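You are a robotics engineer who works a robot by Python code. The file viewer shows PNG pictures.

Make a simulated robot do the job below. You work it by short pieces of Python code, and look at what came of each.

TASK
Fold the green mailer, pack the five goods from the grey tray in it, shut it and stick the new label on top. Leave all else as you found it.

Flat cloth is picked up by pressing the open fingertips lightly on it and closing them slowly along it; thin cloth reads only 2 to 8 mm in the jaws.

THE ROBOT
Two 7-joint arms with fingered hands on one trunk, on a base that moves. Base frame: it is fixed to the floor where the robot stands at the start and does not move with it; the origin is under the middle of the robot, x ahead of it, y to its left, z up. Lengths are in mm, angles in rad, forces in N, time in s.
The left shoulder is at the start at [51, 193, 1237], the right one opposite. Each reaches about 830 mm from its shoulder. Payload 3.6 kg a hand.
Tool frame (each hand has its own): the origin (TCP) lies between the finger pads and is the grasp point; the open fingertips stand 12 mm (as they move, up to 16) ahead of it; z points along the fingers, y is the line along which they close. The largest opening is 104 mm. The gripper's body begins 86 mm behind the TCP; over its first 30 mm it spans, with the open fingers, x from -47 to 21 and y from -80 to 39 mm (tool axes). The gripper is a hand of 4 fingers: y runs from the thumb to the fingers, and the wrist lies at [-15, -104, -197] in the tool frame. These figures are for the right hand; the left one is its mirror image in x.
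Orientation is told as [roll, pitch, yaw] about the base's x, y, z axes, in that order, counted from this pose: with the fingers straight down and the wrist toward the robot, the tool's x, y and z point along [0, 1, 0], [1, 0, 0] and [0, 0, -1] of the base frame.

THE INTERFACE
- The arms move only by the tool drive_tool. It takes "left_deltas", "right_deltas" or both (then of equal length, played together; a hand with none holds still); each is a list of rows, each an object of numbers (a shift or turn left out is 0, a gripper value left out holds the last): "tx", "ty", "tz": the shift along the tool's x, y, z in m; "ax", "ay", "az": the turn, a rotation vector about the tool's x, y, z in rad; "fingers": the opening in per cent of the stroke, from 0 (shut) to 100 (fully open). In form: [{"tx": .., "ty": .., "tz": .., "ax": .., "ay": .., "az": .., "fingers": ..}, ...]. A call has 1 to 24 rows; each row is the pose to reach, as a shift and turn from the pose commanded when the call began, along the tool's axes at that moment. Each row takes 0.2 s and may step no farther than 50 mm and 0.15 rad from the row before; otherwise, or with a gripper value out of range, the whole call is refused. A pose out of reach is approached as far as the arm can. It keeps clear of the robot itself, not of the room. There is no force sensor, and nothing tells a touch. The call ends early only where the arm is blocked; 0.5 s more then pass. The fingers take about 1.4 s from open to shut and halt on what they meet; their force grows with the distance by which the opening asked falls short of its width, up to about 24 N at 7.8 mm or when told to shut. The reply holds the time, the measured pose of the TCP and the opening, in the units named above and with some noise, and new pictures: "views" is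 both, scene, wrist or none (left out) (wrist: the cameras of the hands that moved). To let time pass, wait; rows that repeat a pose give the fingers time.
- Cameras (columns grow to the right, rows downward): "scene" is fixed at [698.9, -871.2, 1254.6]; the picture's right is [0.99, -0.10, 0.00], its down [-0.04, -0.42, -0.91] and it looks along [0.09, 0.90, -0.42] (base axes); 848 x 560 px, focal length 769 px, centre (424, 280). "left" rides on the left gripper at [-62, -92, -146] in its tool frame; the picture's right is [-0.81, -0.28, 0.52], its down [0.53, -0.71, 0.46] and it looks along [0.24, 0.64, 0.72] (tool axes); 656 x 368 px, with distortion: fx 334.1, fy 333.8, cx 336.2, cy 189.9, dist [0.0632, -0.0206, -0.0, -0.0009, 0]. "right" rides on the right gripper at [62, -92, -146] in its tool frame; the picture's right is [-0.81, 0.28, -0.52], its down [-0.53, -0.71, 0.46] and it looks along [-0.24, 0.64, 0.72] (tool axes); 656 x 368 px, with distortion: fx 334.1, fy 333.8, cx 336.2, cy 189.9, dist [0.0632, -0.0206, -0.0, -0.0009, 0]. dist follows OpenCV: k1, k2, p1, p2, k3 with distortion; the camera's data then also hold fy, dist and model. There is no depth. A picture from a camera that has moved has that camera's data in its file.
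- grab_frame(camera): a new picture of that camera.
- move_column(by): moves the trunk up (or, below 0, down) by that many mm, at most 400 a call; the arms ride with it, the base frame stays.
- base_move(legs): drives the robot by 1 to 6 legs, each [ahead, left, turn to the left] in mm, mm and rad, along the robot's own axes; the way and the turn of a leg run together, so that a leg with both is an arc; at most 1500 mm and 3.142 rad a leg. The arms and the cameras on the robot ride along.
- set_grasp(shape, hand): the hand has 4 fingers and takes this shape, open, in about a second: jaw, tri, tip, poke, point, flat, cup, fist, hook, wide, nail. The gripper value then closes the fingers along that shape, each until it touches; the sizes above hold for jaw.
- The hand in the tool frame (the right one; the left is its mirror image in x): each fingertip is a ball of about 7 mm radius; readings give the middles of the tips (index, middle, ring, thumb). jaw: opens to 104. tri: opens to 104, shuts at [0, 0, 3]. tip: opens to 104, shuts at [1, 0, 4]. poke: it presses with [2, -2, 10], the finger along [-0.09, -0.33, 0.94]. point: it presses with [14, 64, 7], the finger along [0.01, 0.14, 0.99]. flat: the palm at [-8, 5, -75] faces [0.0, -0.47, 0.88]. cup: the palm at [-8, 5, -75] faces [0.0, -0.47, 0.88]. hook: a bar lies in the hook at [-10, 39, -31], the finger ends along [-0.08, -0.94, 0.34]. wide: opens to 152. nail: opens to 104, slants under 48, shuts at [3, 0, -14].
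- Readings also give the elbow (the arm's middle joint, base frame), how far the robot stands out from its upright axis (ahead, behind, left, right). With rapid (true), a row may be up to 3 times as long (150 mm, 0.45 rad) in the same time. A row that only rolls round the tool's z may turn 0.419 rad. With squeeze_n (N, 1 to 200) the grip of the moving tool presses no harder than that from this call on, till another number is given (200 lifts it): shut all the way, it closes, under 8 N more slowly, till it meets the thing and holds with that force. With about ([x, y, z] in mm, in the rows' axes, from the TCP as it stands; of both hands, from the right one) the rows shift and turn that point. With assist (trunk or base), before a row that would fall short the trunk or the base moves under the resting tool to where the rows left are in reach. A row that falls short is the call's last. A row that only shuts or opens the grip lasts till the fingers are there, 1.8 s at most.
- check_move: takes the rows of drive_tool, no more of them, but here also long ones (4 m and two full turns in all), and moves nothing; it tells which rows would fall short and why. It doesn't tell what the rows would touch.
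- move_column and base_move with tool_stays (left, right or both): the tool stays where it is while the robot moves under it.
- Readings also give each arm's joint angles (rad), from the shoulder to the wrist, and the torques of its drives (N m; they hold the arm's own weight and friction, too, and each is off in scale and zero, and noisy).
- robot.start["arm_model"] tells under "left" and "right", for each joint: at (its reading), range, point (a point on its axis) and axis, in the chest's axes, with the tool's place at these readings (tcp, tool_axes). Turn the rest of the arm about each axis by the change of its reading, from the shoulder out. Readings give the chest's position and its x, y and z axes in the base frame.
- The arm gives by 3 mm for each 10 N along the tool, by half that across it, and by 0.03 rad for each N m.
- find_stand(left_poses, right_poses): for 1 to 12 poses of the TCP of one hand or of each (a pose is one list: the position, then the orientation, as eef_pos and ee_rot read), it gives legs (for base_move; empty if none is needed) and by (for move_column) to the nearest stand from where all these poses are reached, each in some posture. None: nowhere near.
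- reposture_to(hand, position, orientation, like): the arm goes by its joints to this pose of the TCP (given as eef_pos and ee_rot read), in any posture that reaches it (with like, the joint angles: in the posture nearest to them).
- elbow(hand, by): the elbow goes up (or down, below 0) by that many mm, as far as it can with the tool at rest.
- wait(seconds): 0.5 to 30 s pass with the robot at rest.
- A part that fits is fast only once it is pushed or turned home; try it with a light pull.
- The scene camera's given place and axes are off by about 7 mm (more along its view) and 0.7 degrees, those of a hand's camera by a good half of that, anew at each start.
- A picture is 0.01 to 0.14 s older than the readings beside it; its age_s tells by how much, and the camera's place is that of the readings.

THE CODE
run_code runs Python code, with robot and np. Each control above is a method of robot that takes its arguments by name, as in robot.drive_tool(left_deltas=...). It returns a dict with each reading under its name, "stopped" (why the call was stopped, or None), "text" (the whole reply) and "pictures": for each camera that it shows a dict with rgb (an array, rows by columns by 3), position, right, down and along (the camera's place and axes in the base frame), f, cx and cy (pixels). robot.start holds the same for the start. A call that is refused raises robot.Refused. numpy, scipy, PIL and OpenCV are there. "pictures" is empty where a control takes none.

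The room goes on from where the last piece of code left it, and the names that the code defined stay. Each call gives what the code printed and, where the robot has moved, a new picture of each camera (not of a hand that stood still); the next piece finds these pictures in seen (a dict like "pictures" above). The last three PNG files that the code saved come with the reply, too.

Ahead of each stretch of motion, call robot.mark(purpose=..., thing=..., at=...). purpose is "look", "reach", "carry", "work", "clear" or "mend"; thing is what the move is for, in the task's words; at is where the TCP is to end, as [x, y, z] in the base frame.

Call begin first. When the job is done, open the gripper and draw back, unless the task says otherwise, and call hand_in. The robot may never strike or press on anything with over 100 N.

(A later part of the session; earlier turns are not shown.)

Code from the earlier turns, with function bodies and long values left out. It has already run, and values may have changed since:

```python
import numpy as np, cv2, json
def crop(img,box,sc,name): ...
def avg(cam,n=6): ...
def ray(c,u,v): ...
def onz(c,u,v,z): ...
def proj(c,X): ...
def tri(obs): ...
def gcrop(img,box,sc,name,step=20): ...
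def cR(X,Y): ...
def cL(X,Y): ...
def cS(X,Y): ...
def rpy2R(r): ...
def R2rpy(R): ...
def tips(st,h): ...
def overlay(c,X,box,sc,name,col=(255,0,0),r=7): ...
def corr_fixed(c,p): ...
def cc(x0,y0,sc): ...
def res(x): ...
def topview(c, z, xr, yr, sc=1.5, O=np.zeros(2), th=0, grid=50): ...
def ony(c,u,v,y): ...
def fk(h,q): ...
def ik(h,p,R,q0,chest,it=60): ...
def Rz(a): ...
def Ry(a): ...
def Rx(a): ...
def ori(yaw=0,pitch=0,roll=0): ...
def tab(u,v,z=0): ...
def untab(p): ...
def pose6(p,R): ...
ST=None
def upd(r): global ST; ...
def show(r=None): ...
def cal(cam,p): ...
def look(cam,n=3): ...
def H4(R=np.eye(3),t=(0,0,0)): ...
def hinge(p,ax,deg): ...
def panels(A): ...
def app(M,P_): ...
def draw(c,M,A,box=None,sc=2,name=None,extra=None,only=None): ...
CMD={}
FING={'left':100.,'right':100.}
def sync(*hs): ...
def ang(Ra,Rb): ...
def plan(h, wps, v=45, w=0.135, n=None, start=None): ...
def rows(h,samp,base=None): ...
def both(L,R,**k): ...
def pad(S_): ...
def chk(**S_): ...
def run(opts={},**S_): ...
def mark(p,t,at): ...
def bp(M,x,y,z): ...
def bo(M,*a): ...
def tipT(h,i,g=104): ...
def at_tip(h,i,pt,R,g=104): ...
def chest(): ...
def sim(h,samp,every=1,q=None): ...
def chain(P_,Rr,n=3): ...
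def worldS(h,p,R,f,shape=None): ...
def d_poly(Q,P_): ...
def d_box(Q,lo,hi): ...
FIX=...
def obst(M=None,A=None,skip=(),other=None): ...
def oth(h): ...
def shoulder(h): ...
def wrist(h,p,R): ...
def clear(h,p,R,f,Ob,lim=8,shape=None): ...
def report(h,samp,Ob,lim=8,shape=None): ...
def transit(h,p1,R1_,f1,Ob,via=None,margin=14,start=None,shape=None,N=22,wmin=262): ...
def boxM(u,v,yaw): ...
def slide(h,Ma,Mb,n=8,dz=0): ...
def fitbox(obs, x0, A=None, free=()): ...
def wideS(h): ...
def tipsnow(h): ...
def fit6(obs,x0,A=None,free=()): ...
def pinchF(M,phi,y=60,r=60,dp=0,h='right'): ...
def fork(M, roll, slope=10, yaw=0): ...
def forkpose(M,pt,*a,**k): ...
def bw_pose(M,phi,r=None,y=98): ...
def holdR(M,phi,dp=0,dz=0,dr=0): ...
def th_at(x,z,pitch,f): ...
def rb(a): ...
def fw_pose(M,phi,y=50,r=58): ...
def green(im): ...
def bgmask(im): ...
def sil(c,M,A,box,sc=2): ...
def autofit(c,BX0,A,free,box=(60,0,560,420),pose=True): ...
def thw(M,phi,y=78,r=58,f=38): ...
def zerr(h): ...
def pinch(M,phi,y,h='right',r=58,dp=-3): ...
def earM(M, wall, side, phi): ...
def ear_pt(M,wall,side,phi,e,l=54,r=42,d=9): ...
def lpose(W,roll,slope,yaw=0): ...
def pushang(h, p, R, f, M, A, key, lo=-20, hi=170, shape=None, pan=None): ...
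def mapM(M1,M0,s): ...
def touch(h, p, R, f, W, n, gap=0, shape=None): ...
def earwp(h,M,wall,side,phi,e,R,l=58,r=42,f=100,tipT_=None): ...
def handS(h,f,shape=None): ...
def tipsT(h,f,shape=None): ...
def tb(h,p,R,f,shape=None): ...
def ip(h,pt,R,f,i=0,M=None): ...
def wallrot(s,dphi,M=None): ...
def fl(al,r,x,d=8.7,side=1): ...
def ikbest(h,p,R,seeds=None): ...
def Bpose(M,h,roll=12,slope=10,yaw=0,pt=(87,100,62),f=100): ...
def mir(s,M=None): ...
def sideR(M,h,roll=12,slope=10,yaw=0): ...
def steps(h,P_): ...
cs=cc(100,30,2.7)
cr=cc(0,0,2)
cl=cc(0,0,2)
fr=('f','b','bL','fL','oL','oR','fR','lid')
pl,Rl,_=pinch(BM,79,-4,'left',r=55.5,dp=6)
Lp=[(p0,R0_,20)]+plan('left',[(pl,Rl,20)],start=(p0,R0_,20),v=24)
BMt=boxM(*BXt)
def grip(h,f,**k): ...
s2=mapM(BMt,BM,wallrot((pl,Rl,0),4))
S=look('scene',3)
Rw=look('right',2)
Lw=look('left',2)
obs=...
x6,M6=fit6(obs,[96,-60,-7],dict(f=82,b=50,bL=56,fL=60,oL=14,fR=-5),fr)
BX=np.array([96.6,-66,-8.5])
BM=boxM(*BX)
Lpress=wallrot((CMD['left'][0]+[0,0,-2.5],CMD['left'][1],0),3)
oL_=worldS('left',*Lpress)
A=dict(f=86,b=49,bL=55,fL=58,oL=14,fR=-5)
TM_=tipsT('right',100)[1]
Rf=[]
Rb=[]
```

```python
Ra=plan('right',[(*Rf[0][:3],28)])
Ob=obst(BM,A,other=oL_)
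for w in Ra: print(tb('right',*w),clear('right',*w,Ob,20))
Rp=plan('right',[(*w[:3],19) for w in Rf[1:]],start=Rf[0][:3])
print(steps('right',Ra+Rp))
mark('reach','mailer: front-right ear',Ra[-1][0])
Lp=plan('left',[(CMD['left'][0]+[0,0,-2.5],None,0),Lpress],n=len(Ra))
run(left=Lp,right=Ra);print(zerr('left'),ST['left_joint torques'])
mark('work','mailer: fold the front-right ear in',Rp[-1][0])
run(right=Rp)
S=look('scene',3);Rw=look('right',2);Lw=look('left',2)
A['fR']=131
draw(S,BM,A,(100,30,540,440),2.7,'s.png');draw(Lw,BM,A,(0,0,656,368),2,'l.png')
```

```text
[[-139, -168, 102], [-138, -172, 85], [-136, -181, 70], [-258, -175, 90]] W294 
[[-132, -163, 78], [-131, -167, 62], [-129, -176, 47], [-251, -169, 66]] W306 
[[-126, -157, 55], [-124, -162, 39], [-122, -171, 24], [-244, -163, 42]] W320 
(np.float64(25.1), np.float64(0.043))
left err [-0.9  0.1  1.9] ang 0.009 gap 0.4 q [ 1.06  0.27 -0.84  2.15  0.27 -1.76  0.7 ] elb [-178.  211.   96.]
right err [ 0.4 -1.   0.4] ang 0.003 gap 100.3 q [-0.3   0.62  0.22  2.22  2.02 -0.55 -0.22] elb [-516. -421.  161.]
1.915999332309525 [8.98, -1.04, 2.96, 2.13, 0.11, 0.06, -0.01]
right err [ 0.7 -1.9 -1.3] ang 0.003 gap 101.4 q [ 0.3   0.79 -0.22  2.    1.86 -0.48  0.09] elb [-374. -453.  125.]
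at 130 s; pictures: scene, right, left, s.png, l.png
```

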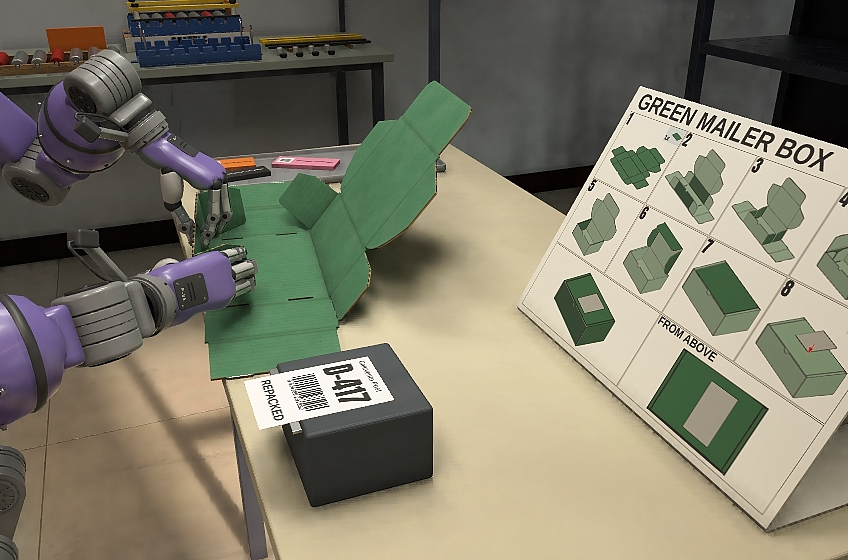

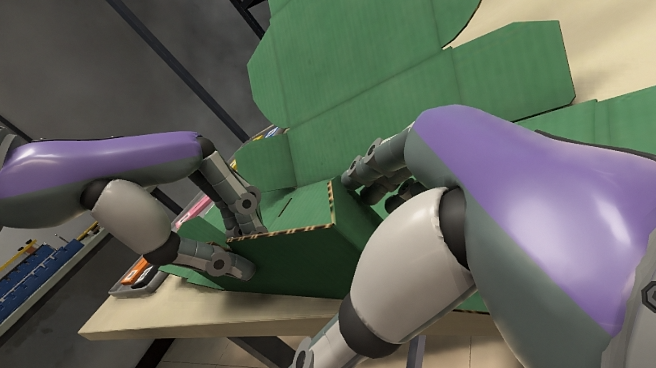

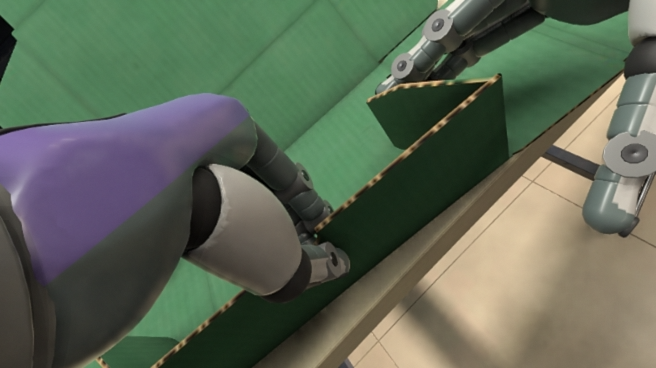

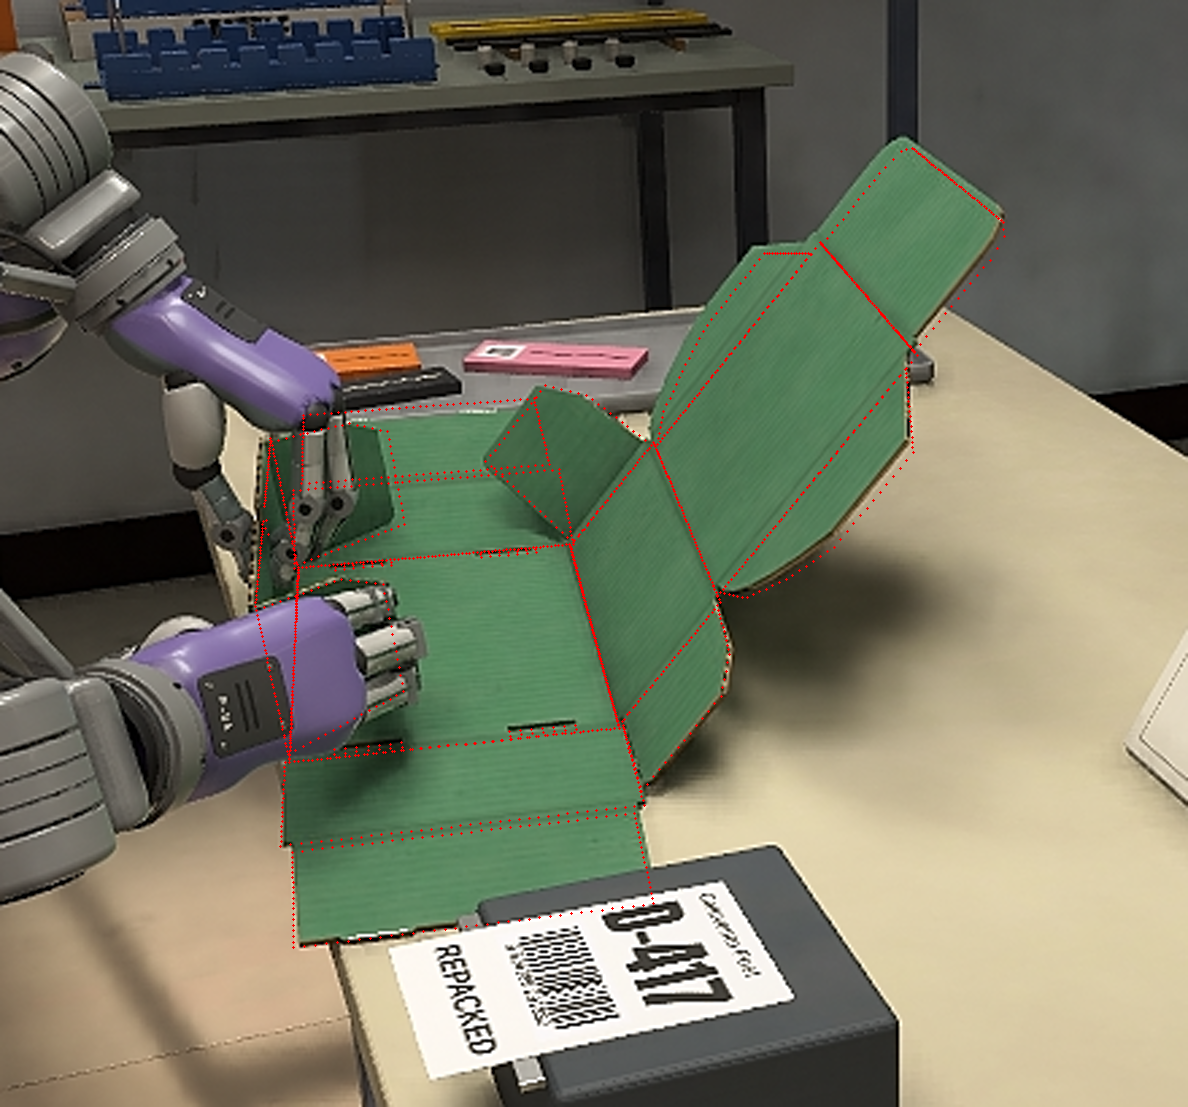

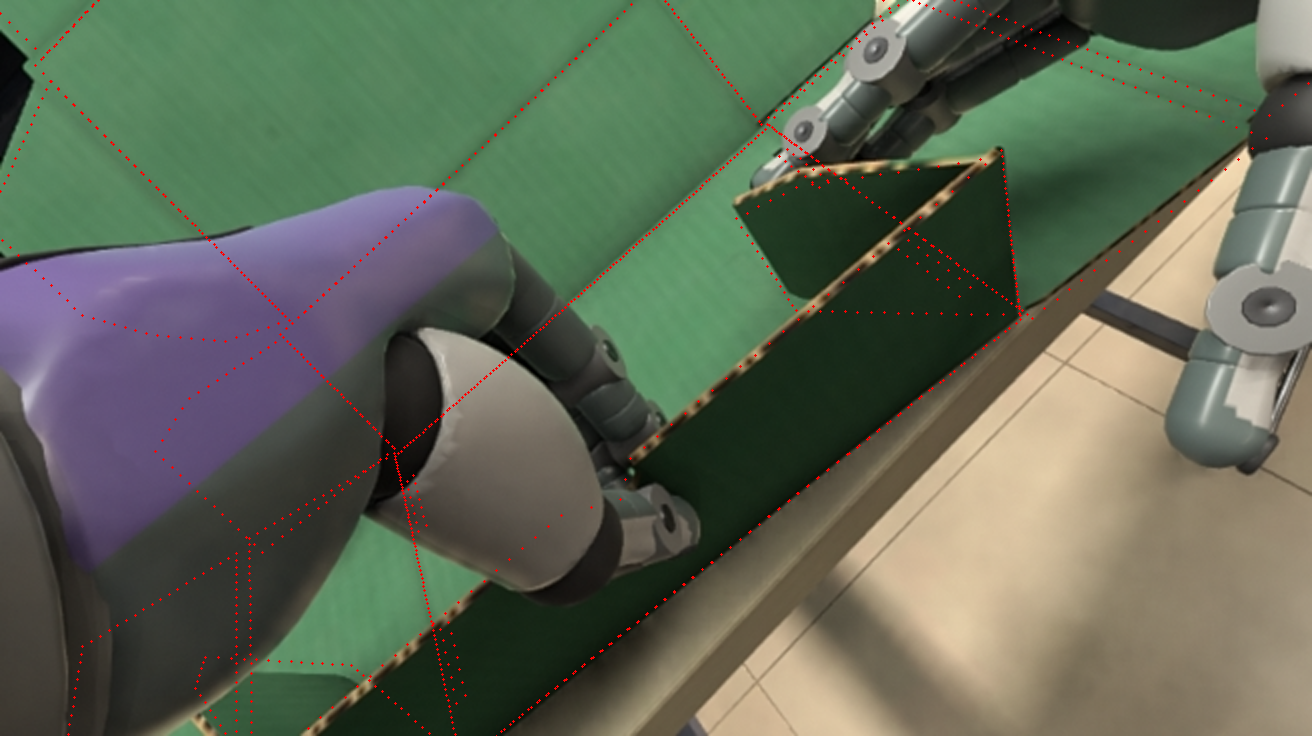

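```python
Rb=[]
for e,ph,r in ((-10,49,53),(8,50,52),(25,53,50),(45,54,48),(65,54,47),(85,52,47),(105,49,47),(120,47,47),(132,45,47)):
    R=sideR(BM,'right',36,np.interp(e,[0,130],[14,22]),np.interp(e,[0,130],[-10,10]))
    w,lab=earwp('right',BM,'b',-1,ph,e,R,l=np.interp(e,[0,60],[48,55]),r=r,tipT_=TM_);Rb.append(w)
A=dict(f=86,b=49,bL=55,fL=55,oL=12,fR=65)
Ob=obst(BM,A,other=oth('left'))
p0,R0_=CMD['right']
a1=(p0+BM[:3,:3]@np.array([12,-30,2.]),R0_,100);a2=(p0+BM[:3,:3]@np.array([22,-85,6.]),R0_,100)
pre=(Rb[0][0]+BM[:3,:3]@np.array([2,-40,3.]),Rb[0][1],100)
tr=transit('right',*pre,Ob,start=a2,margin=14)
Ra=plan('right',[a1,a2]+tr+[(*Rb[0][:3],22)],v=36)
for w in Ra: print(tb('right',*w),clear('right',*w,Ob,14))
Rp=plan('right',[(*w[:3],18) for w in Rb[1:]],start=Rb[0][:3])
print(steps('right',Ra+Rp));chk(right=Ra+Rp);sim('right',Ra+Rp,3)
```

```text
right transit worst 0.1
[[-16, -113, 64], [-14, -118, 48], [-11, -127, 33], [-133, -136, 51]] W377 fR:f2_6 -3
[[-10, -147, 66], [-8, -151, 50], [-5, -160, 35], [-127, -169, 53]] W393 fR:f0_9 -3
[[6, -171, 68], [8, -176, 51], [10, -185, 36], [-111, -192, 60]] W408 
[[35, -180, 66], [35, -185, 50], [35, -194, 35], [-82, -197, 73]] W417 
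[[63, -188, 64], [61, -193, 48], [58, -202, 33], [-53, -201, 86]] W431 printer:wr2 14
[[94, -200, 61], [89, -205, 46], [85, -214, 32], [-19, -209, 97]] W454 
[[121, -207, 56], [114, -212, 41], [108, -221, 27], [13, -213, 105]] W479 bR:f0_9 14
[[136, -199, 45], [127, -204, 31], [119, -212, 18], [34, -202, 107]] W496 table:f2_9 12
[[136, -179, 42], [127, -183, 29], [118, -192, 16], [35, -182, 106]] W489 table:f2_9 10, bR:f0_9 10
[[135, -158, 41], [126, -163, 27], [117, -172, 14], [34, -161, 104]] W481 table:f2_9 9, bR:f0_9 9
(np.float64(34.0), np.float64(0.128))
19 rows: every row is in reach
right fingertips at the last pose, as now bent (base frame): [[674.0, 46.0, 880.0], [663.0, 43.0, 867.0], [653.0, 35.0, 855.0], [574.0, 74.0, 941.0]]
  1 [ 0.28  0.73 -0.08  1.94  1.89 -0.64  0.05] e0 m0.57 j4 elb [-381. -442.  118.] wr [-100. -375.   96.]
  4 [ 0.42  0.71  0.09  1.77  1.8  -0.92  0.3 ] e0 m0.74 j4 elb [-349. -440.  115.] wr [ -60. -441.  125.]
  7 [ 0.84  0.75 -0.12  1.44  1.66 -1.12  0.72] e0 m0.89 j6 elb [-254. -446.  143.] wr [  34. -469.  166.]
  10 [ 0.97  0.69 -0.26  1.4   1.56 -1.12  0.92] e0 m0.89 j6 elb [-222. -427.  143.] wr [  66. -422.  167.]
  13 [ 0.78  0.82 -0.22  1.78  1.42 -0.99  1.27] e0 m0.73 j4 elb [-271. -460.  150.] wr [   7. -395.  202.]
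  16 [ 0.77  0.81 -0.28  2.04  1.05 -1.01  1.71] e0 m0.47 j4 elb [-273. -455.  144.] wr [ -26. -330.  227.]
  19 [ 0.85  0.6  -0.36  2.06  0.73 -1.17  1.9 ] e0 m0.46 j4 elb [-243. -403.  112.] wr [ -17. -265.  229.]
at 130 s; pictures: scene
```

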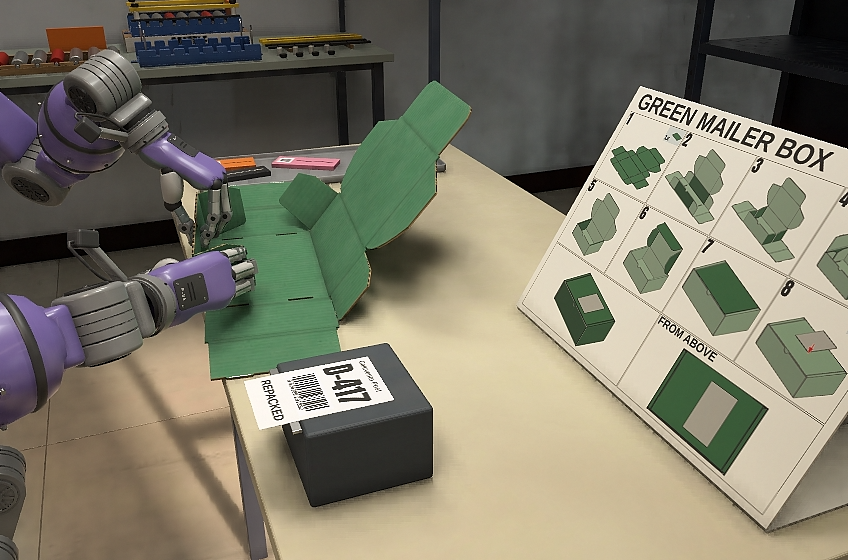

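```python
FIX['printer']=((0,-570,0),(155,-432,92))
Ob=obst(BM,A,other=oth('left'))
a2=ip('right',(-5,-168,72),sideR(BM,'right',2,26,-6),100)
pre=ip('right',(137,-200,48),sideR(BM,'right',36,20,-10),100)
tr=transit('right',*pre,Ob,start=a2,margin=16)
Ra=plan('right',[a1,a2]+tr+[(*Rb[0][:3],22)],v=36)
for w in Ra: print(tb('right',*w),clear('right',*w,Ob,16))
for w in Rp[:3]: print(clear('right',*w,obst(),20))
assert steps('right',Ra+Rp)[1]<.15
mark('reach','mailer: back-right ear',Ra[-1][0])
run(right=Ra)
mark('work','mailer: fold the back-right ear in',Rp[-1][0])
run(right=Rp)
S=look('scene',3);Rw=look('right',2);Lw=look('left',2)
A.update(bR=131,b=46)
draw(S,BM,A,(100,30,540,440),2.7,'s.png');draw(Lw,BM,A,(0,0,656,368),2,'l.png');draw(Rw,BM,A,(0,0,656,368),2,'r.png')
```

```text
right transit worst 0.2
[[-16, -115, 64], [-14, -120, 48], [-11, -128, 33], [-133, -137, 52]] W375 fR:f2_6 -4
[[-9, -151, 69], [-7, -157, 54], [-6, -167, 40], [-126, -168, 65]] W360 fR:f0_9 1
[[13, -174, 71], [12, -181, 55], [13, -192, 42], [-106, -187, 76]] W366 
[[47, -184, 67], [44, -191, 51], [42, -202, 38], [-70, -192, 87]] W390 
[[80, -196, 63], [75, -202, 48], [71, -213, 35], [-35, -199, 97]] W419 
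[[112, -207, 61], [106, -214, 46], [100, -224, 33], [2, -207, 106]] W451 bR:f0_9 16
[[134, -203, 50], [126, -209, 37], [118, -219, 25], [31, -200, 110]] W477 bR:f1_9 16
[[136, -181, 45], [127, -187, 31], [119, -196, 19], [35, -181, 107]] W481 table:f2_9 13, bR:f0_9 10
[[135, -158, 41], [126, -163, 27], [117, -172, 14], [34, -161, 104]] W481 table:f2_9 9, bR:f0_9 9
W461 table:f2_9 19
W432 
W403 
right err [ 0.1 -2.1  0. ] ang 0.007 gap 102.4 q [ 1.05  0.84 -0.52  1.4   1.77 -0.94  0.89] elb [-222. -459.  176.]
right err [ 0.3 -1.6 -0.9] ang 0.004 gap 103.2 q [ 1.    0.83 -0.64  2.06  0.75 -0.98  2.13] elb [-227. -451.  164.]
at 136 s; pictures: scene, right, s.png, l.png, r.png
```

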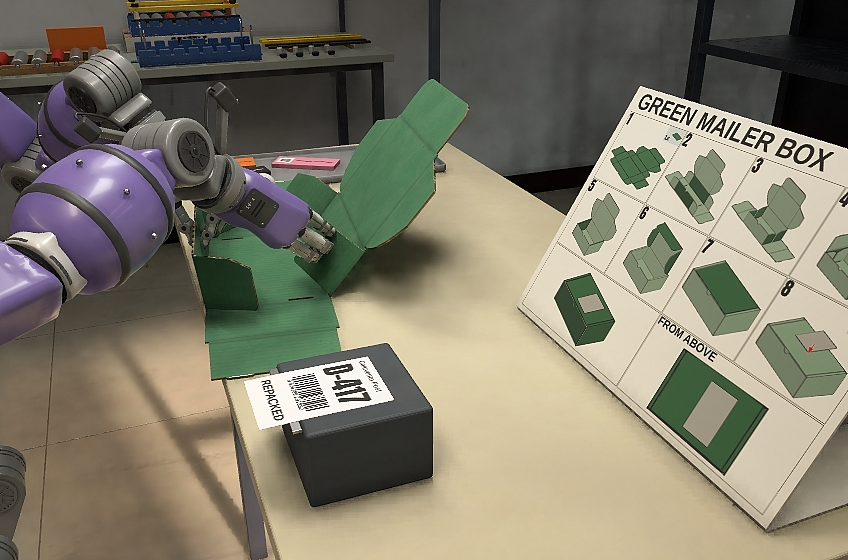

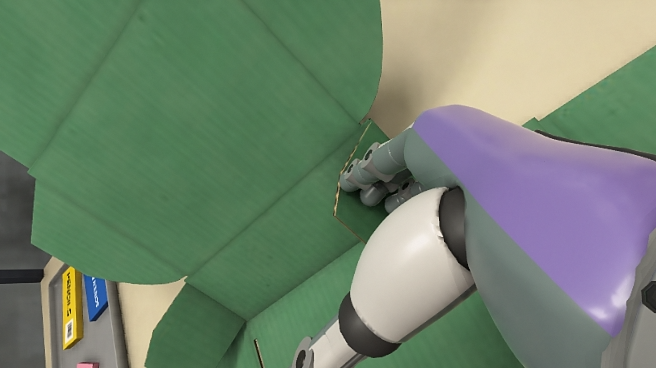

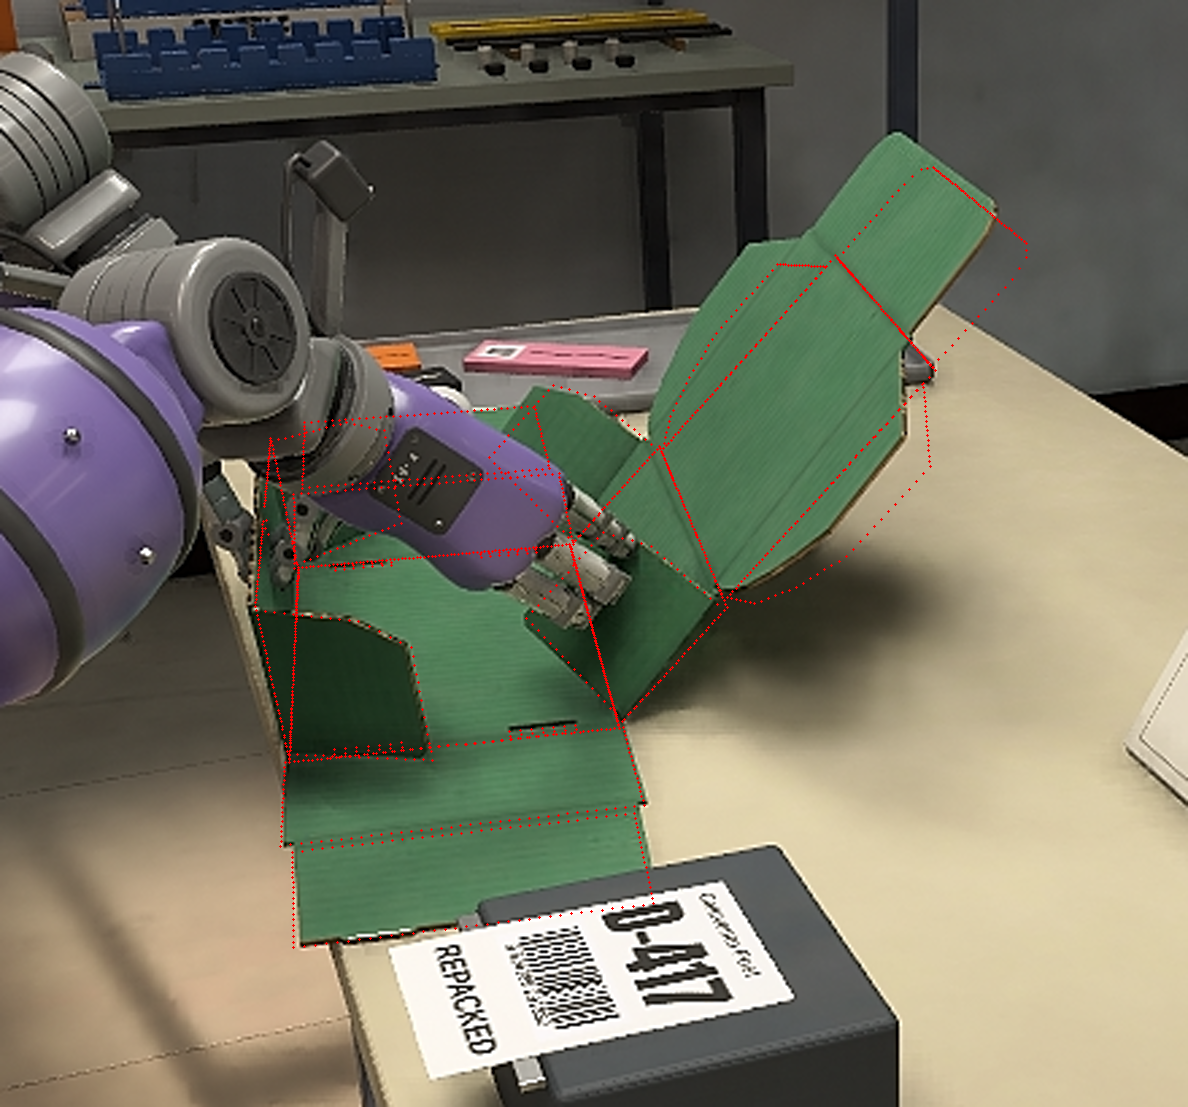

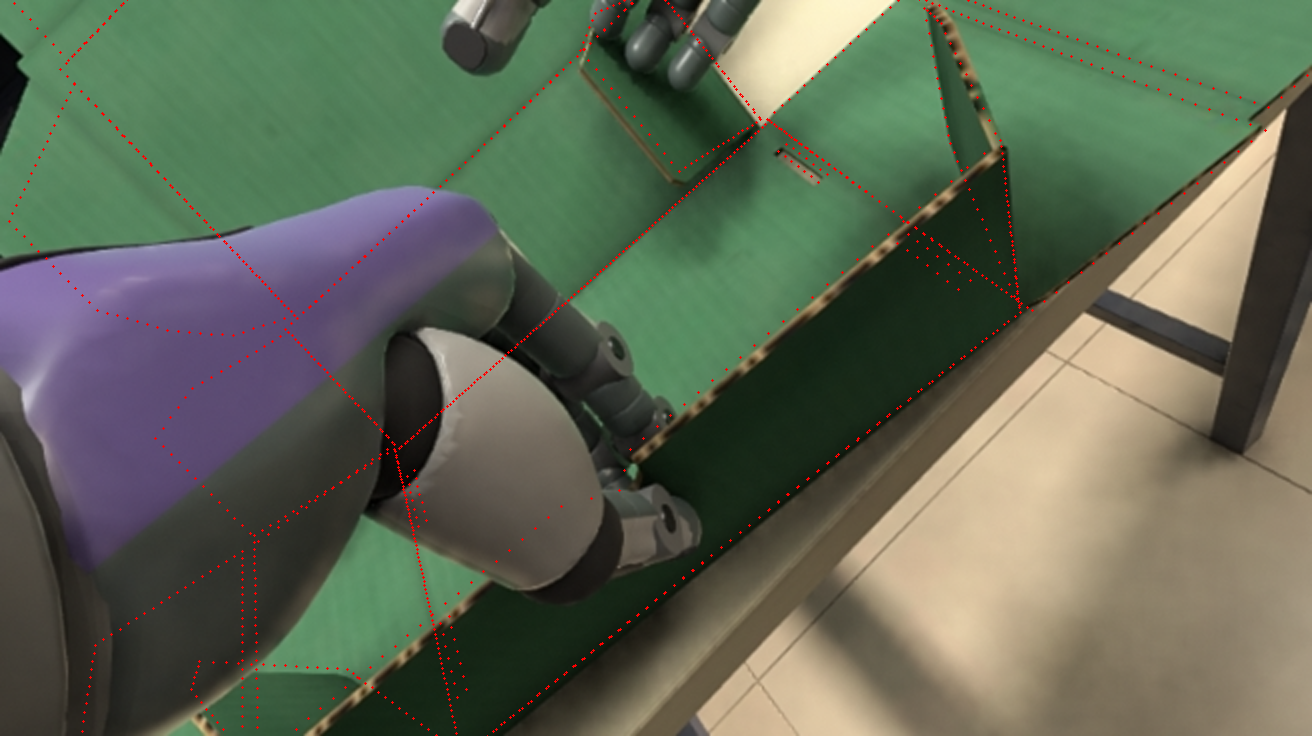

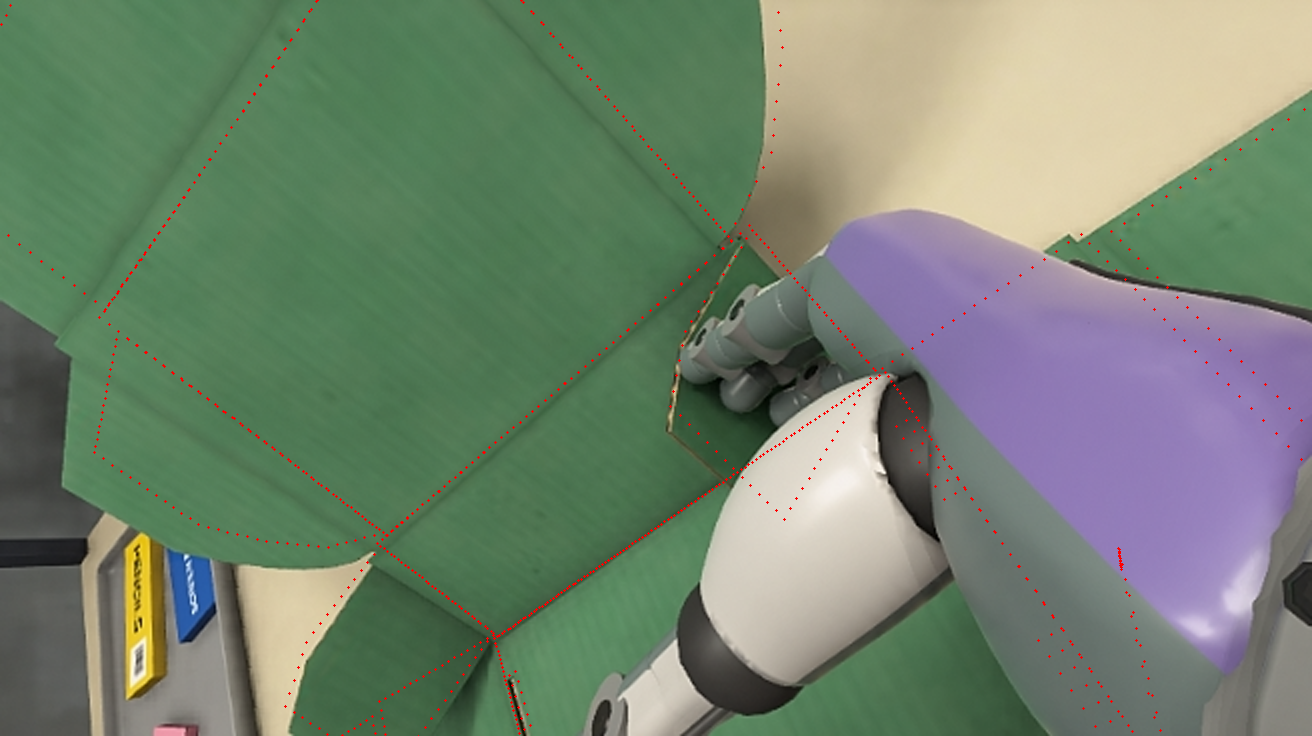

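```python
obs=[(Lw,cl(584,66),'bR',2),(Lw,cl(678,184),'bR',1),(Rw,cr(669,430),'bR',2),(S,cs(526,618),'bR',1),(S,cs(716,594),'bR',4),(S,cs(298,944),'iR',3),(S,cs(284,845),'oR',3),(S,cs(645,803),'oR',2),(S,cs(425,755),'fR',1),(S,cs(407,645),'fR',2),(Lw,cl(1002,149),'fR',4),(Lw,cl(931,5),'fR',2),(Lw,cl(763,126),'base',1),(Rw,cr(494,640),'base',2),(Rw,cr(63,485),'dL',4),(S,cs(750,245),'dL',4),(S,cs(905,432),'dR',4)]
x=fitbox(obs,BX,A,('f','b','bR','fR','lid'))
BX=np.array([96.8,-66,-8.3]);BM=boxM(*BX);Mi=np.linalg.inv(BM)
BXt=np.array([84,-66,-11.]);BMt=boxM(*BXt)
pL,RL=CMD['left']
l0=(pL+[0,0,3.5],RL,0);l1=mapM(BMt,BM,l0);l2=wallrot(l1,-8,BMt)
Lp=[(pL,RL,0)]*3+[l0]+plan('left',[l1,l2],start=l0,n=5)
p0,R0_=CMD['right']
Ru=sideR(BMt,'right',18,-4,4)
A=dict(f=78,b=51,bL=55,fL=55,oL=12,fR=65,bR=68)
W1=[ip('right',(72,-128,88),R0_,100),ip('right',(40,-185,100),sideR(BM,'right',30,20,4),100),ip('right',(-55,-205,85),sideR(BMt,'right',20,12,2),100,M=BMt),ip('right',(-108,-195,52),sideR(BMt,'right',18,4,3),100,M=BMt),ip('right',(-112,-190,10),Ru,100,M=BMt),ip('right',(-108,-188,-13),Ru,100,M=BMt)]
Rp=plan('right',W1,v=34)
Ob=obst(BMt,A,other=worldS('left',*l2));Mi=np.linalg.inv(BMt)
for w in Rp: print(tb('right',*w),clear('right',*w,Ob,20))
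print(steps('right',Rp));chk(left=Lp,right=Rp);sim('right',Rp,3)
```

```text
[ 9.630e+01 -6.420e+01 -7.900e+00  8.470e+01  5.080e+01  1.325e+02
  6.270e+01  1.000e-01] res [-2.4 -0.7  0.9  1.3  0.8 -0.8 -1.3  1.9 -0.7  2.4  0.7  0.6  0.1 -0.2
  0.7 -0.3  2.4  1.4  0.1  0.4 -0.2  1.4 -0.3 -0.7  0.7 -0.8 -0.7  2.1
 -2.1 -0.8  0.4  0.3 -0.7  3.5]
[[94, -108, 85], [84, -111, 72], [73, -119, 61], [-2, -72, 146]] W310 bR:f2_6 -9
[[84, -135, 91], [74, -139, 77], [64, -147, 65], [-14, -103, 150]] W307 bR:f1_9 -7
[[72, -160, 96], [63, -164, 82], [54, -172, 69], [-31, -134, 151]] W310 bR:f0_9 11
[[57, -181, 99], [49, -186, 85], [41, -194, 72], [-49, -162, 150]] W314 
[[28, -187, 96], [21, -191, 81], [13, -200, 67], [-80, -171, 142]] W299 
[[-1, -194, 92], [-8, -197, 77], [-15, -205, 63], [-112, -179, 135]] W288 
[[-30, -200, 88], [-36, -203, 72], [-43, -210, 58], [-143, -188, 126]] W284 
[[-59, -204, 82], [-65, -207, 66], [-70, -214, 51], [-173, -195, 117]] W285 
[[-85, -199, 66], [-90, -201, 50], [-95, -207, 35], [-199, -191, 99]] W296 
[[-108, -195, 49], [-113, -195, 32], [-118, -200, 16], [-223, -188, 80]] W315 
[[-111, -191, 18], [-116, -189, 2], [-121, -192, -15], [-226, -186, 49]] W358 
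[[-108, -188, -13], [-113, -186, -29], [-118, -189, -46], [-223, -184, 18]] W389 
(np.float64(31.5), np.float64(0.103))
12 rows: every row is in reach
left fingertips at the last pose, as now bent (base frame): [[481.0, 101.0, 851.0], [480.0, 119.0, 852.0], [478.0, 135.0, 855.0], [468.0, 108.0, 852.0]]
right fingertips at the last pose, as now bent (base frame): [[472.0, -80.0, 787.0], [467.0, -78.0, 771.0], [463.0, -81.0, 754.0], [357.0, -85.0, 818.0]]
  1 [ 0.91  0.89 -0.52  2.1   0.83 -0.97  2.06] e0 m0.41 j4 elb [-251. -469.  170.] wr [ -31. -292.  235.]
  4 [ 0.48  1.25 -0.22  2.15  1.27 -0.55  1.65] e0 m0.36 j4 elb [-330. -530.  248.] wr [ -80. -386.  227.]
  7 [-0.76  1.37  0.59  2.31  1.38  0.03  1.38] e0 m0.20 j4 elb [-391. -544.  316.] wr [-181. -401.  178.]
  10 [-0.61  1.25  0.06  2.24  0.87  0.42  1.59] e0 m0.27 j4 elb [-428. -532.  284.] wr [-265. -390.   92.]
  12 [-0.05  1.15 -0.56  1.94  0.73  0.63  1.72] e0 m0.57 j4 elb [-410. -514.  220.] wr [-267. -383.    5.]
at 136 s; pictures: scene
```

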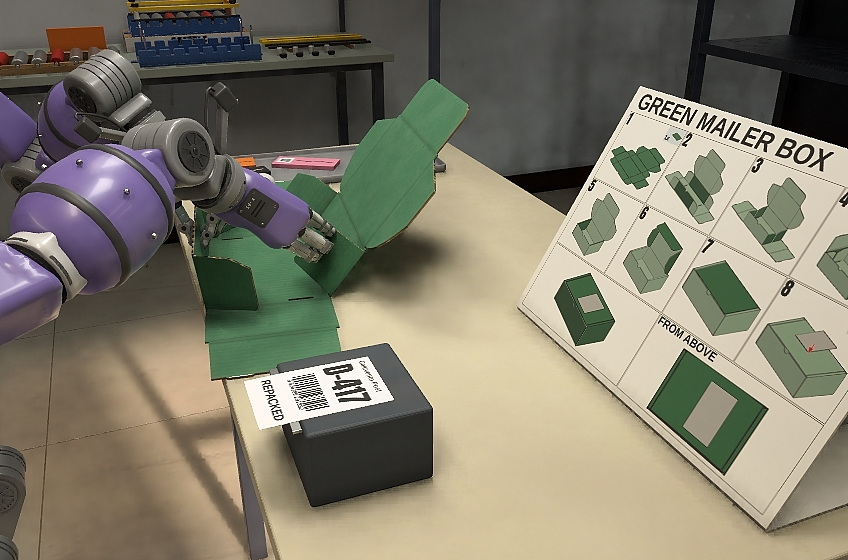

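```python
BXt=np.array([90,-66,-14.]);BMt=boxM(*BXt);Mi=np.linalg.inv(BMt)
l1=mapM(BMt,BM,l0);l2=wallrot(l1,-7,BMt)
Lp=[(pL,RL,0)]*2+[l0]+plan('left',[l1,l2],start=l0,n=4)
Ru=sideR(BMt,'right',18,-4,0)
W1=[ip('right',(72,-128,88),R0_,100),ip('right',(40,-185,100),sideR(BM,'right',28,18,-2),100),ip('right',(-55,-205,85),sideR(BMt,'right',18,8,-6),100,M=BMt),ip('right',(-112,-195,55),sideR(BMt,'right',18,0,-4),100,M=BMt),ip('right',(-116,-190,12),Ru,100,M=BMt),ip('right',(-112,-188,-13),Ru,100,M=BMt)]
Rp=plan('right',W1,v=34)
Ob=obst(BMt,A,other=worldS('left',*l2))
print([clear('right',*w,Ob,20) for w in Rp],steps('right',Rp))
mark('reach','mailer: right side flap',Rp[-1][0])
run(left=Lp,right=Rp)
S=look('scene',3);Rw=look('right',2);Lw=look('left',2)
draw(S,BMt,A,(100,30,540,440),2.7,'s.png');draw(Lw,BMt,A,(0,0,656,368),2,'l.png');draw(Rw,BMt,A,(0,0,656,368),2,'r.png')
```

```text
['W310 bR:f2_6 -9', 'W312 bR:f1_9 -8', 'W328 bR:f0_9 10', 'W347 ', 'W332 ', 'W321 ', 'W317 ', 'W317 ', 'W321 ', 'W332 ', 'W359 ', 'W387 '] (np.float64(32.6), np.float64(0.12))
left err [-1.4 -0.7 -1.3] ang 0.007 gap 0.0 q [ 0.99  0.37 -0.86  2.27  0.23 -1.63  0.64] elb [-198.  243.   92.]
right err [ 0.2 -3.1 -1.8] ang 0.005 gap 103.6 q [-0.26  0.45  0.16  1.94  2.29 -0.7  -0.14] elb [-528. -372.  132.]
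at 140 s; pictures: scene, right, left, s.png, l.png, r.png
```

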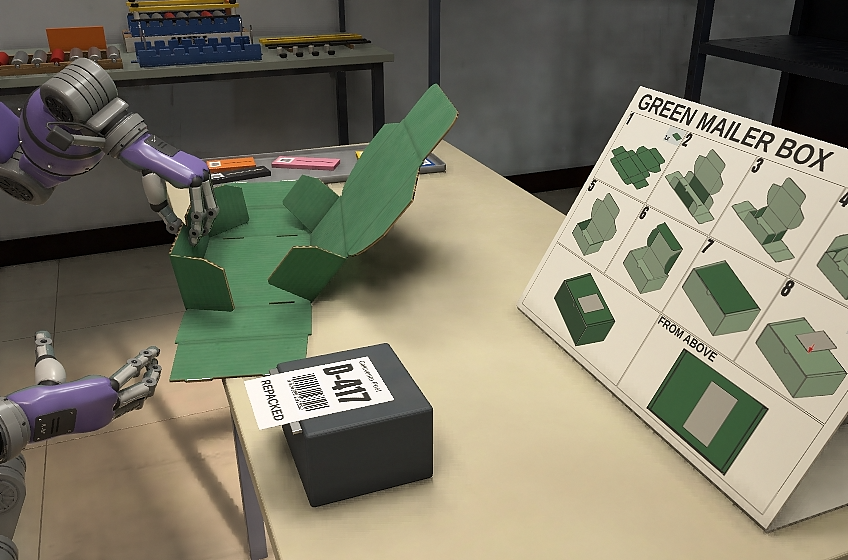

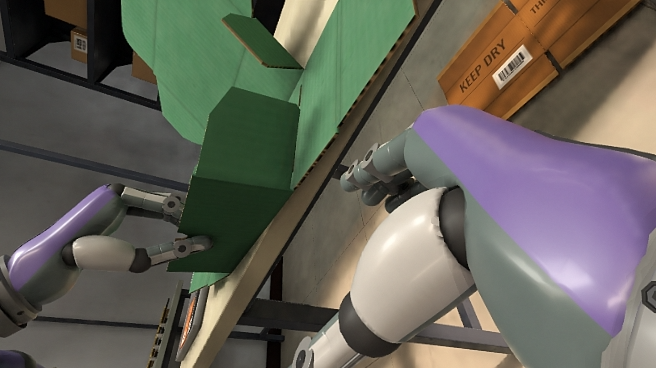

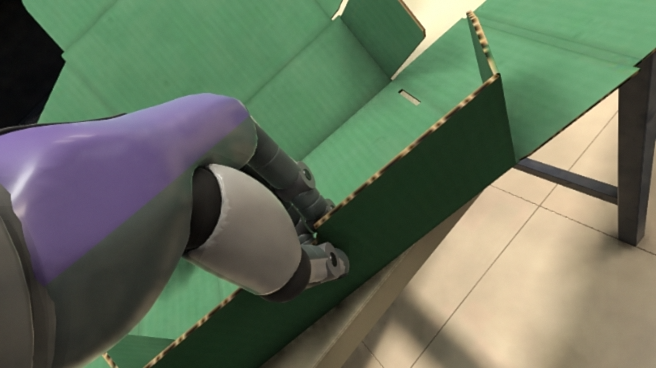

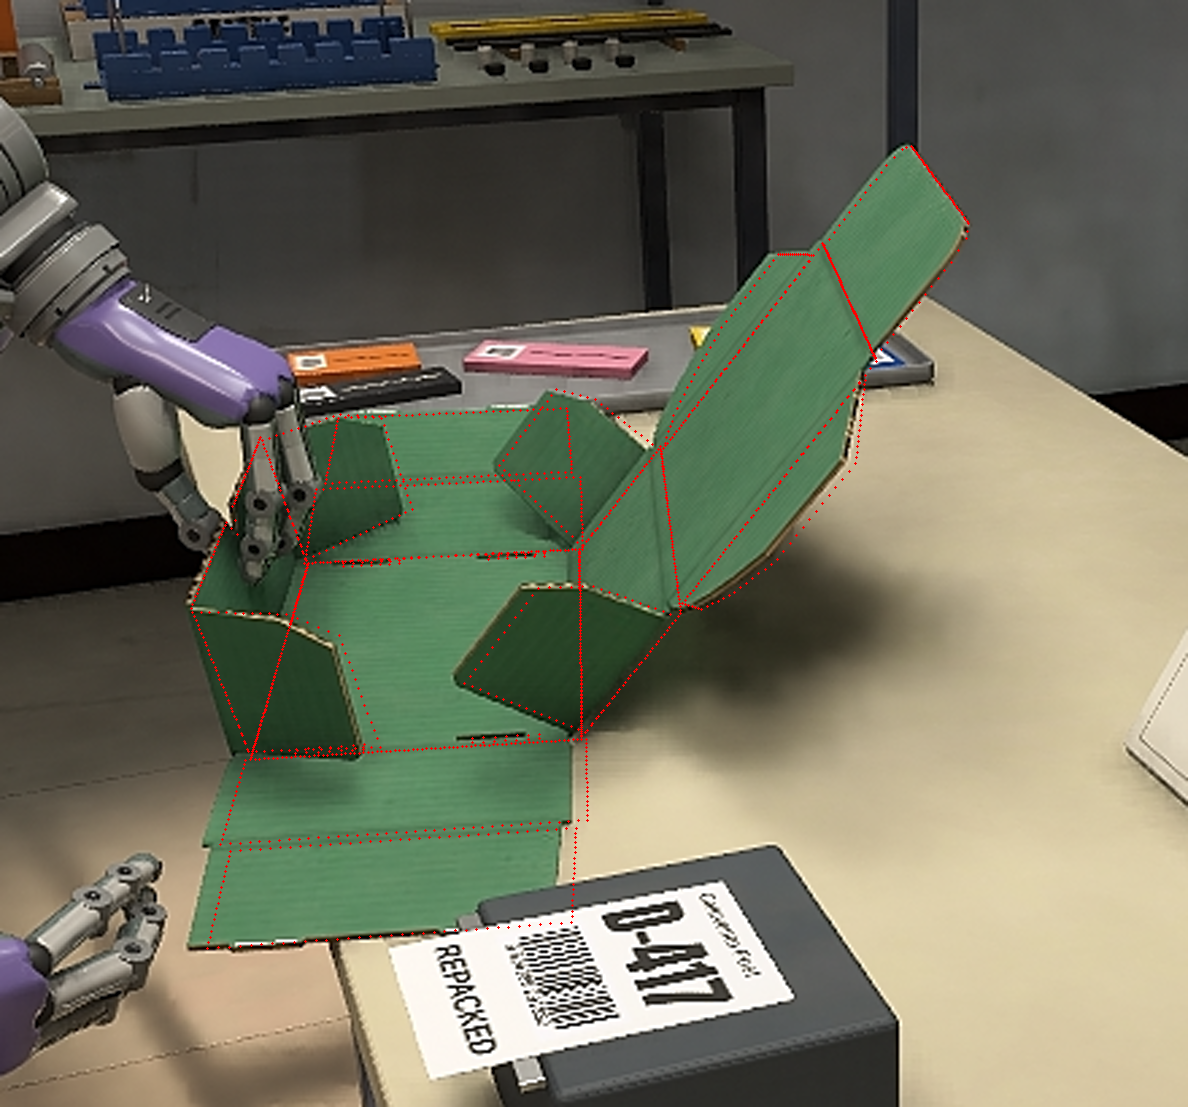

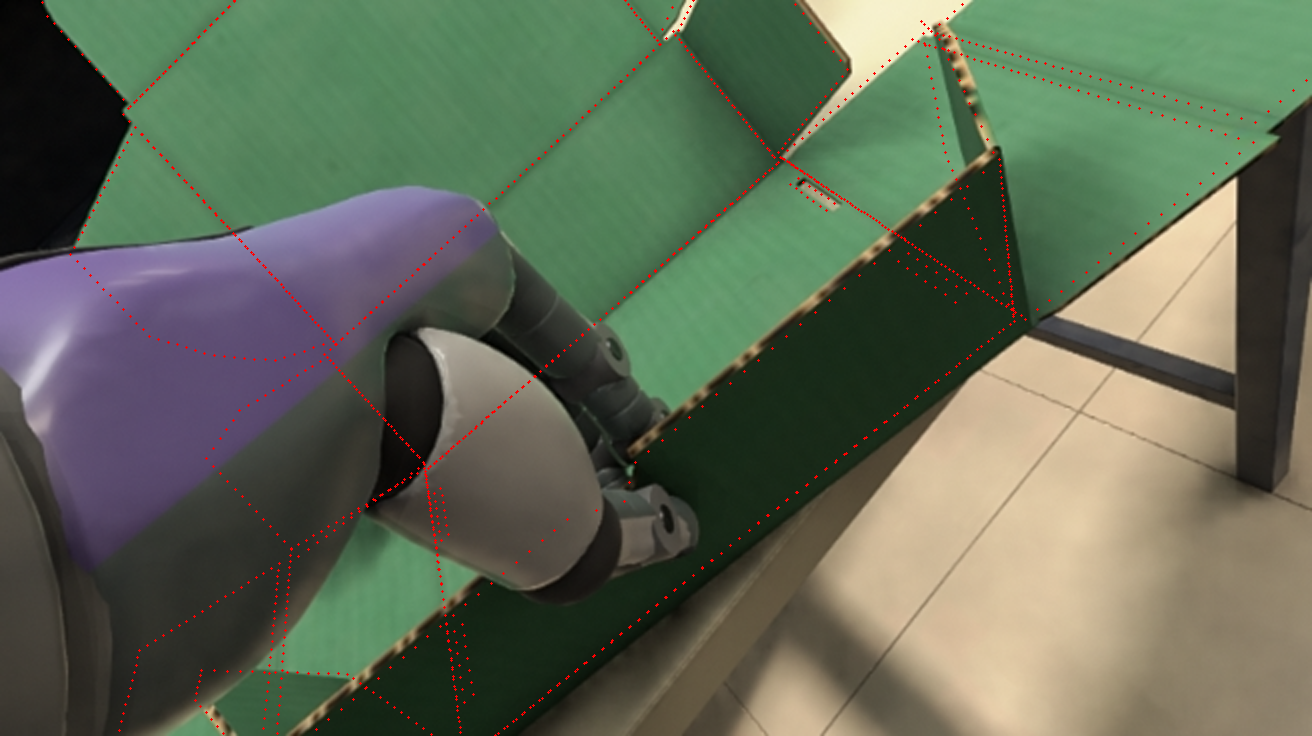

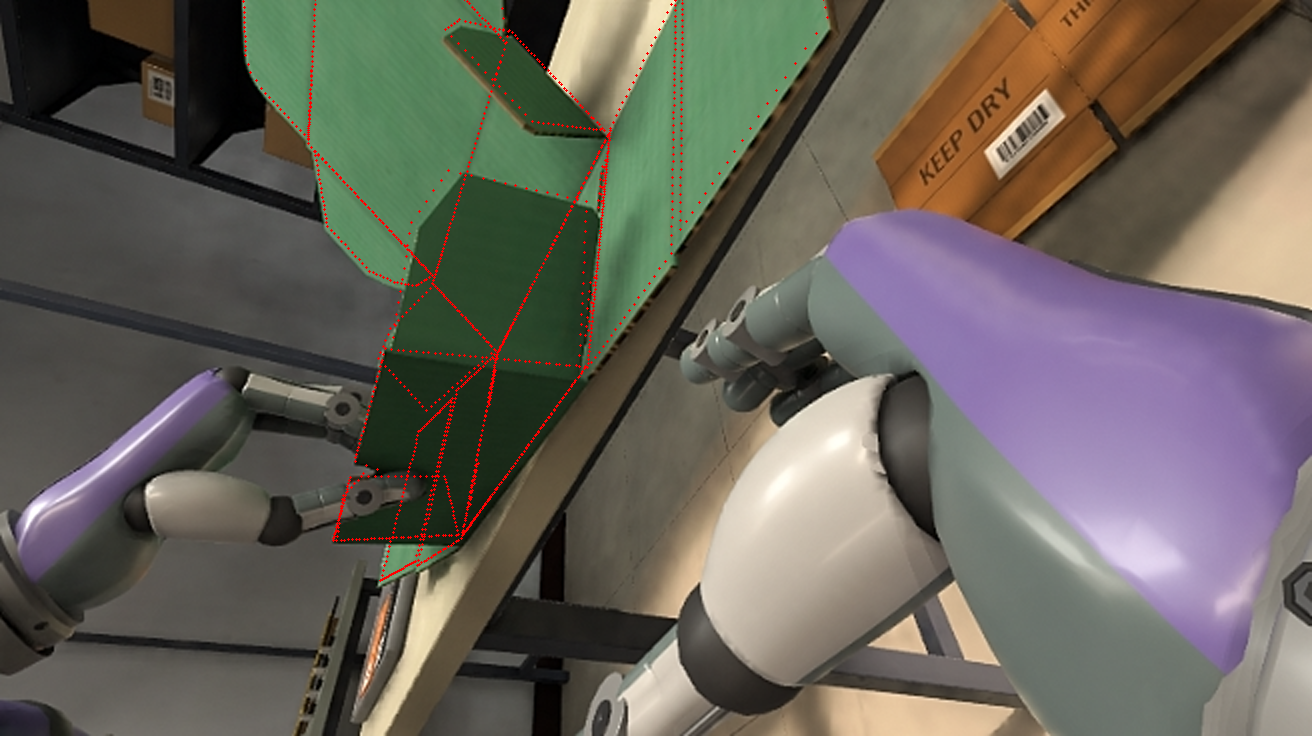

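```python
obs=[(S,cs(189,947),'iR',3),(S,cs(203,845),'oR',3),(S,cs(570,823),'oR',2),(S,cs(358,756),'fR',1),(S,cs(332,647),'fR',2),(S,cs(190,606),'fR',4),(S,cs(456,678),'bR',1),(S,cs(519,586),'bR',2),(S,cs(670,613),'bR',4),(S,cs(770,255),'dL',4),(S,cs(845,460),'dR',4),(S,cs(494,467),'bL',1),(S,cs(402,516),'fL',1),(S,cs(382,423),'fL',2),(S,cs(545,392),'bL',2),
(Lw,cl(996,150),'fR',4),(Lw,cl(939,24),'fR',2),(Lw,cl(786,160),'base',1),(Lw,cl(1278,139),'oR',3),(Lw,cl(1032,323),'base',0),(Lw,cl(850,66),'bR',1),
(Rw,cr(384,350),'fR',4),(Rw,cr(466,173),'fR',2),(Rw,cr(597,215),'fR',1),(Rw,cr(446,40),'bR',2),(Rw,cr(530,133),'bR',1),(Rw,cr(832,33),'iR',3),(Rw,cr(333,541),'fL',4)]
fr=('f','b','bR','fR','fL','bL')
x=fitbox(obs,BXt,A,fr)
BX=x[:3].copy();BM=boxM(*BX);Mi=np.linalg.inv(BM);A.update(zip(fr,x[3:]))
print(app(Mi,tips(ST,'right')).round(),app(Mi,tips(ST,'left')).round())
W2=[ip('right',(-62,-187,-14),Ru,100)]+[ip('right',fl(al,r,x_,side=-1),sideR(BM,'right',ro,sl,yw),100) for al,r,x_,ro,sl,yw in ((8,68,-61,18,-4,0),(22,68,-59,18,-4,0),(38,68,-54,16,-4,0),(55,68,-46,12,-2,-2),(72,68,-38,8,2,-4),(91,68,-32,4,6,-6))]
Ob=obst(BM,{**A,'f':72},skip=('oR','iR','fR','bR'),other=oth('left'))
for w in W2: print(tb('right',*w),pushang('right',*w,BM,A,'oR',hi=110,pan=['oR']),pushang('right',*w,BM,A,'oR',hi=110,pan=['iR']),clear('right',*w,Ob,15))
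```

```text
[ 84.3 -65.  -14.   82.8  50.7  69.2  62.1  53.3  53.5] res [ 1.1  1.3  1.3  0.3  1.6 -0.5  3.2  2.4  1.5  0.8  1.3  1.6 -1.9  1.5
  2.3  0.4 -1.3  2.   0.1  0.4 -0.3  2.  -1.1 -0.2  0.4  0.3 -0.6  0.6
  1.3 -0.5  1.8  4.8  0.6  1.7  1.8  0.9 -1.3  4.4  2.4  0.7  2.1  4.1
  2.3 -1.4 -2.  -0.9  1.9 -2.3 -2.3 -1.  -0.5 -0.6 -0.5 -1.7  1.1 -0.8]
[[-106. -191.  -14.]
 [-111. -189.  -31.]
 [-114. -191.  -47.]
 [-220. -194.   16.]] [[-78. -10.  51.]
 [-76.   9.  51.]
 [-77.  24.  55.]
 [-88.  -2.  52.]]
[[-62, -187, -14], [-67, -185, -30], [-72, -188, -47], [-177, -191, 17]] (np.float64(-4.0), 'f0_8') (np.float64(1.0), 'f0_1') W399 table:f0_9 14
[[-61, -189, 1], [-66, -187, -15], [-71, -190, -32], [-176, -192, 32]] (np.float64(8.0), 'f0_9') (np.float64(7.0), 'f0_1') W388 table:f0_9 14
[[-59, -186, 17], [-64, -185, 1], [-69, -188, -15], [-174, -190, 48]] (np.float64(22.0), 'f0_9') (np.float64(18.0), 'f0_7') W374 
[[-54, -179, 35], [-58, -177, 19], [-62, -180, 2], [-170, -182, 62]] (np.float64(38.0), 'f0_9') (np.float64(31.0), 'f0_7') W363 table:f2_9 13
[[-46, -166, 51], [-49, -165, 34], [-52, -169, 17], [-164, -172, 70]] (np.float64(55.0), 'f0_9') (np.float64(46.0), 'f0_7') W357 table:f2_6 12
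[[-38, -149, 62], [-40, -150, 45], [-41, -154, 28], [-156, -159, 73]] (np.float64(72.0), 'f0_9') (np.float64(60.0), 'f0_7') W348 
[[-32, -128, 68], [-33, -129, 51], [-33, -135, 35], [-150, -141, 71]] (np.float64(91.0), 'f0_9') (np.float64(73.0), 'f0_6') W342
at 140 s; pictures: none, as the robot has not moved
```

```python
W2=[ip('right',(-62,-187,-14),sideR(BM,'right',18,-8,0),100)]+[ip('right',fl(al,r,x_,side=-1),sideR(BM,'right',ro,sl,yw),100) for al,r,x_,ro,sl,yw in ((8,68,-61,18,-7,0),(22,68,-59,18,-5,0),(38,68,-54,16,-4,0),(55,68,-46,12,-2,-2),(72,68,-38,8,2,-4),(91,68,-32,4,6,-6))]
Rp=plan('right',[(*W2[0],20)]+[(*w,14) for w in W2[1:]])
pL,RL=CMD['left'];l0=(pL+[0,0,-3.2],RL,0)
Lp=plan('left',[l0,wallrot(l0,-4)],n=3)
mark('work','mailer: raise the right side flap',Rp[-1][0])
run(left=Lp,right=Rp)
S=look('scene',3);Rw=look('right',2);Lw=look('left',2)
A.update(f=78,oR=91,fR=90,bR=90,b=48)
draw(S,BM,A,(100,30,540,440),2.7,'s.png');draw(Lw,BM,A,(0,0,656,368),2,'l.png');draw(Rw,BM,A,(0,0,656,368),2,'r.png')
```

```text
left err [-0.8  0.7 -1.5] ang 0.002 gap 0.0 q [ 0.94  0.4  -0.89  2.31  0.14 -1.57  0.65] elb [-211.  254.   89.]
right err [-0.2 -2.3 -0.7] ang 0.007 gap 103.6 q [ 0.01  0.7  -0.01  2.1   2.08 -0.44  0.04] elb [-442. -439.  128.]
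at 142 s; pictures: scene, right, left, s.png, l.png, r.png
```

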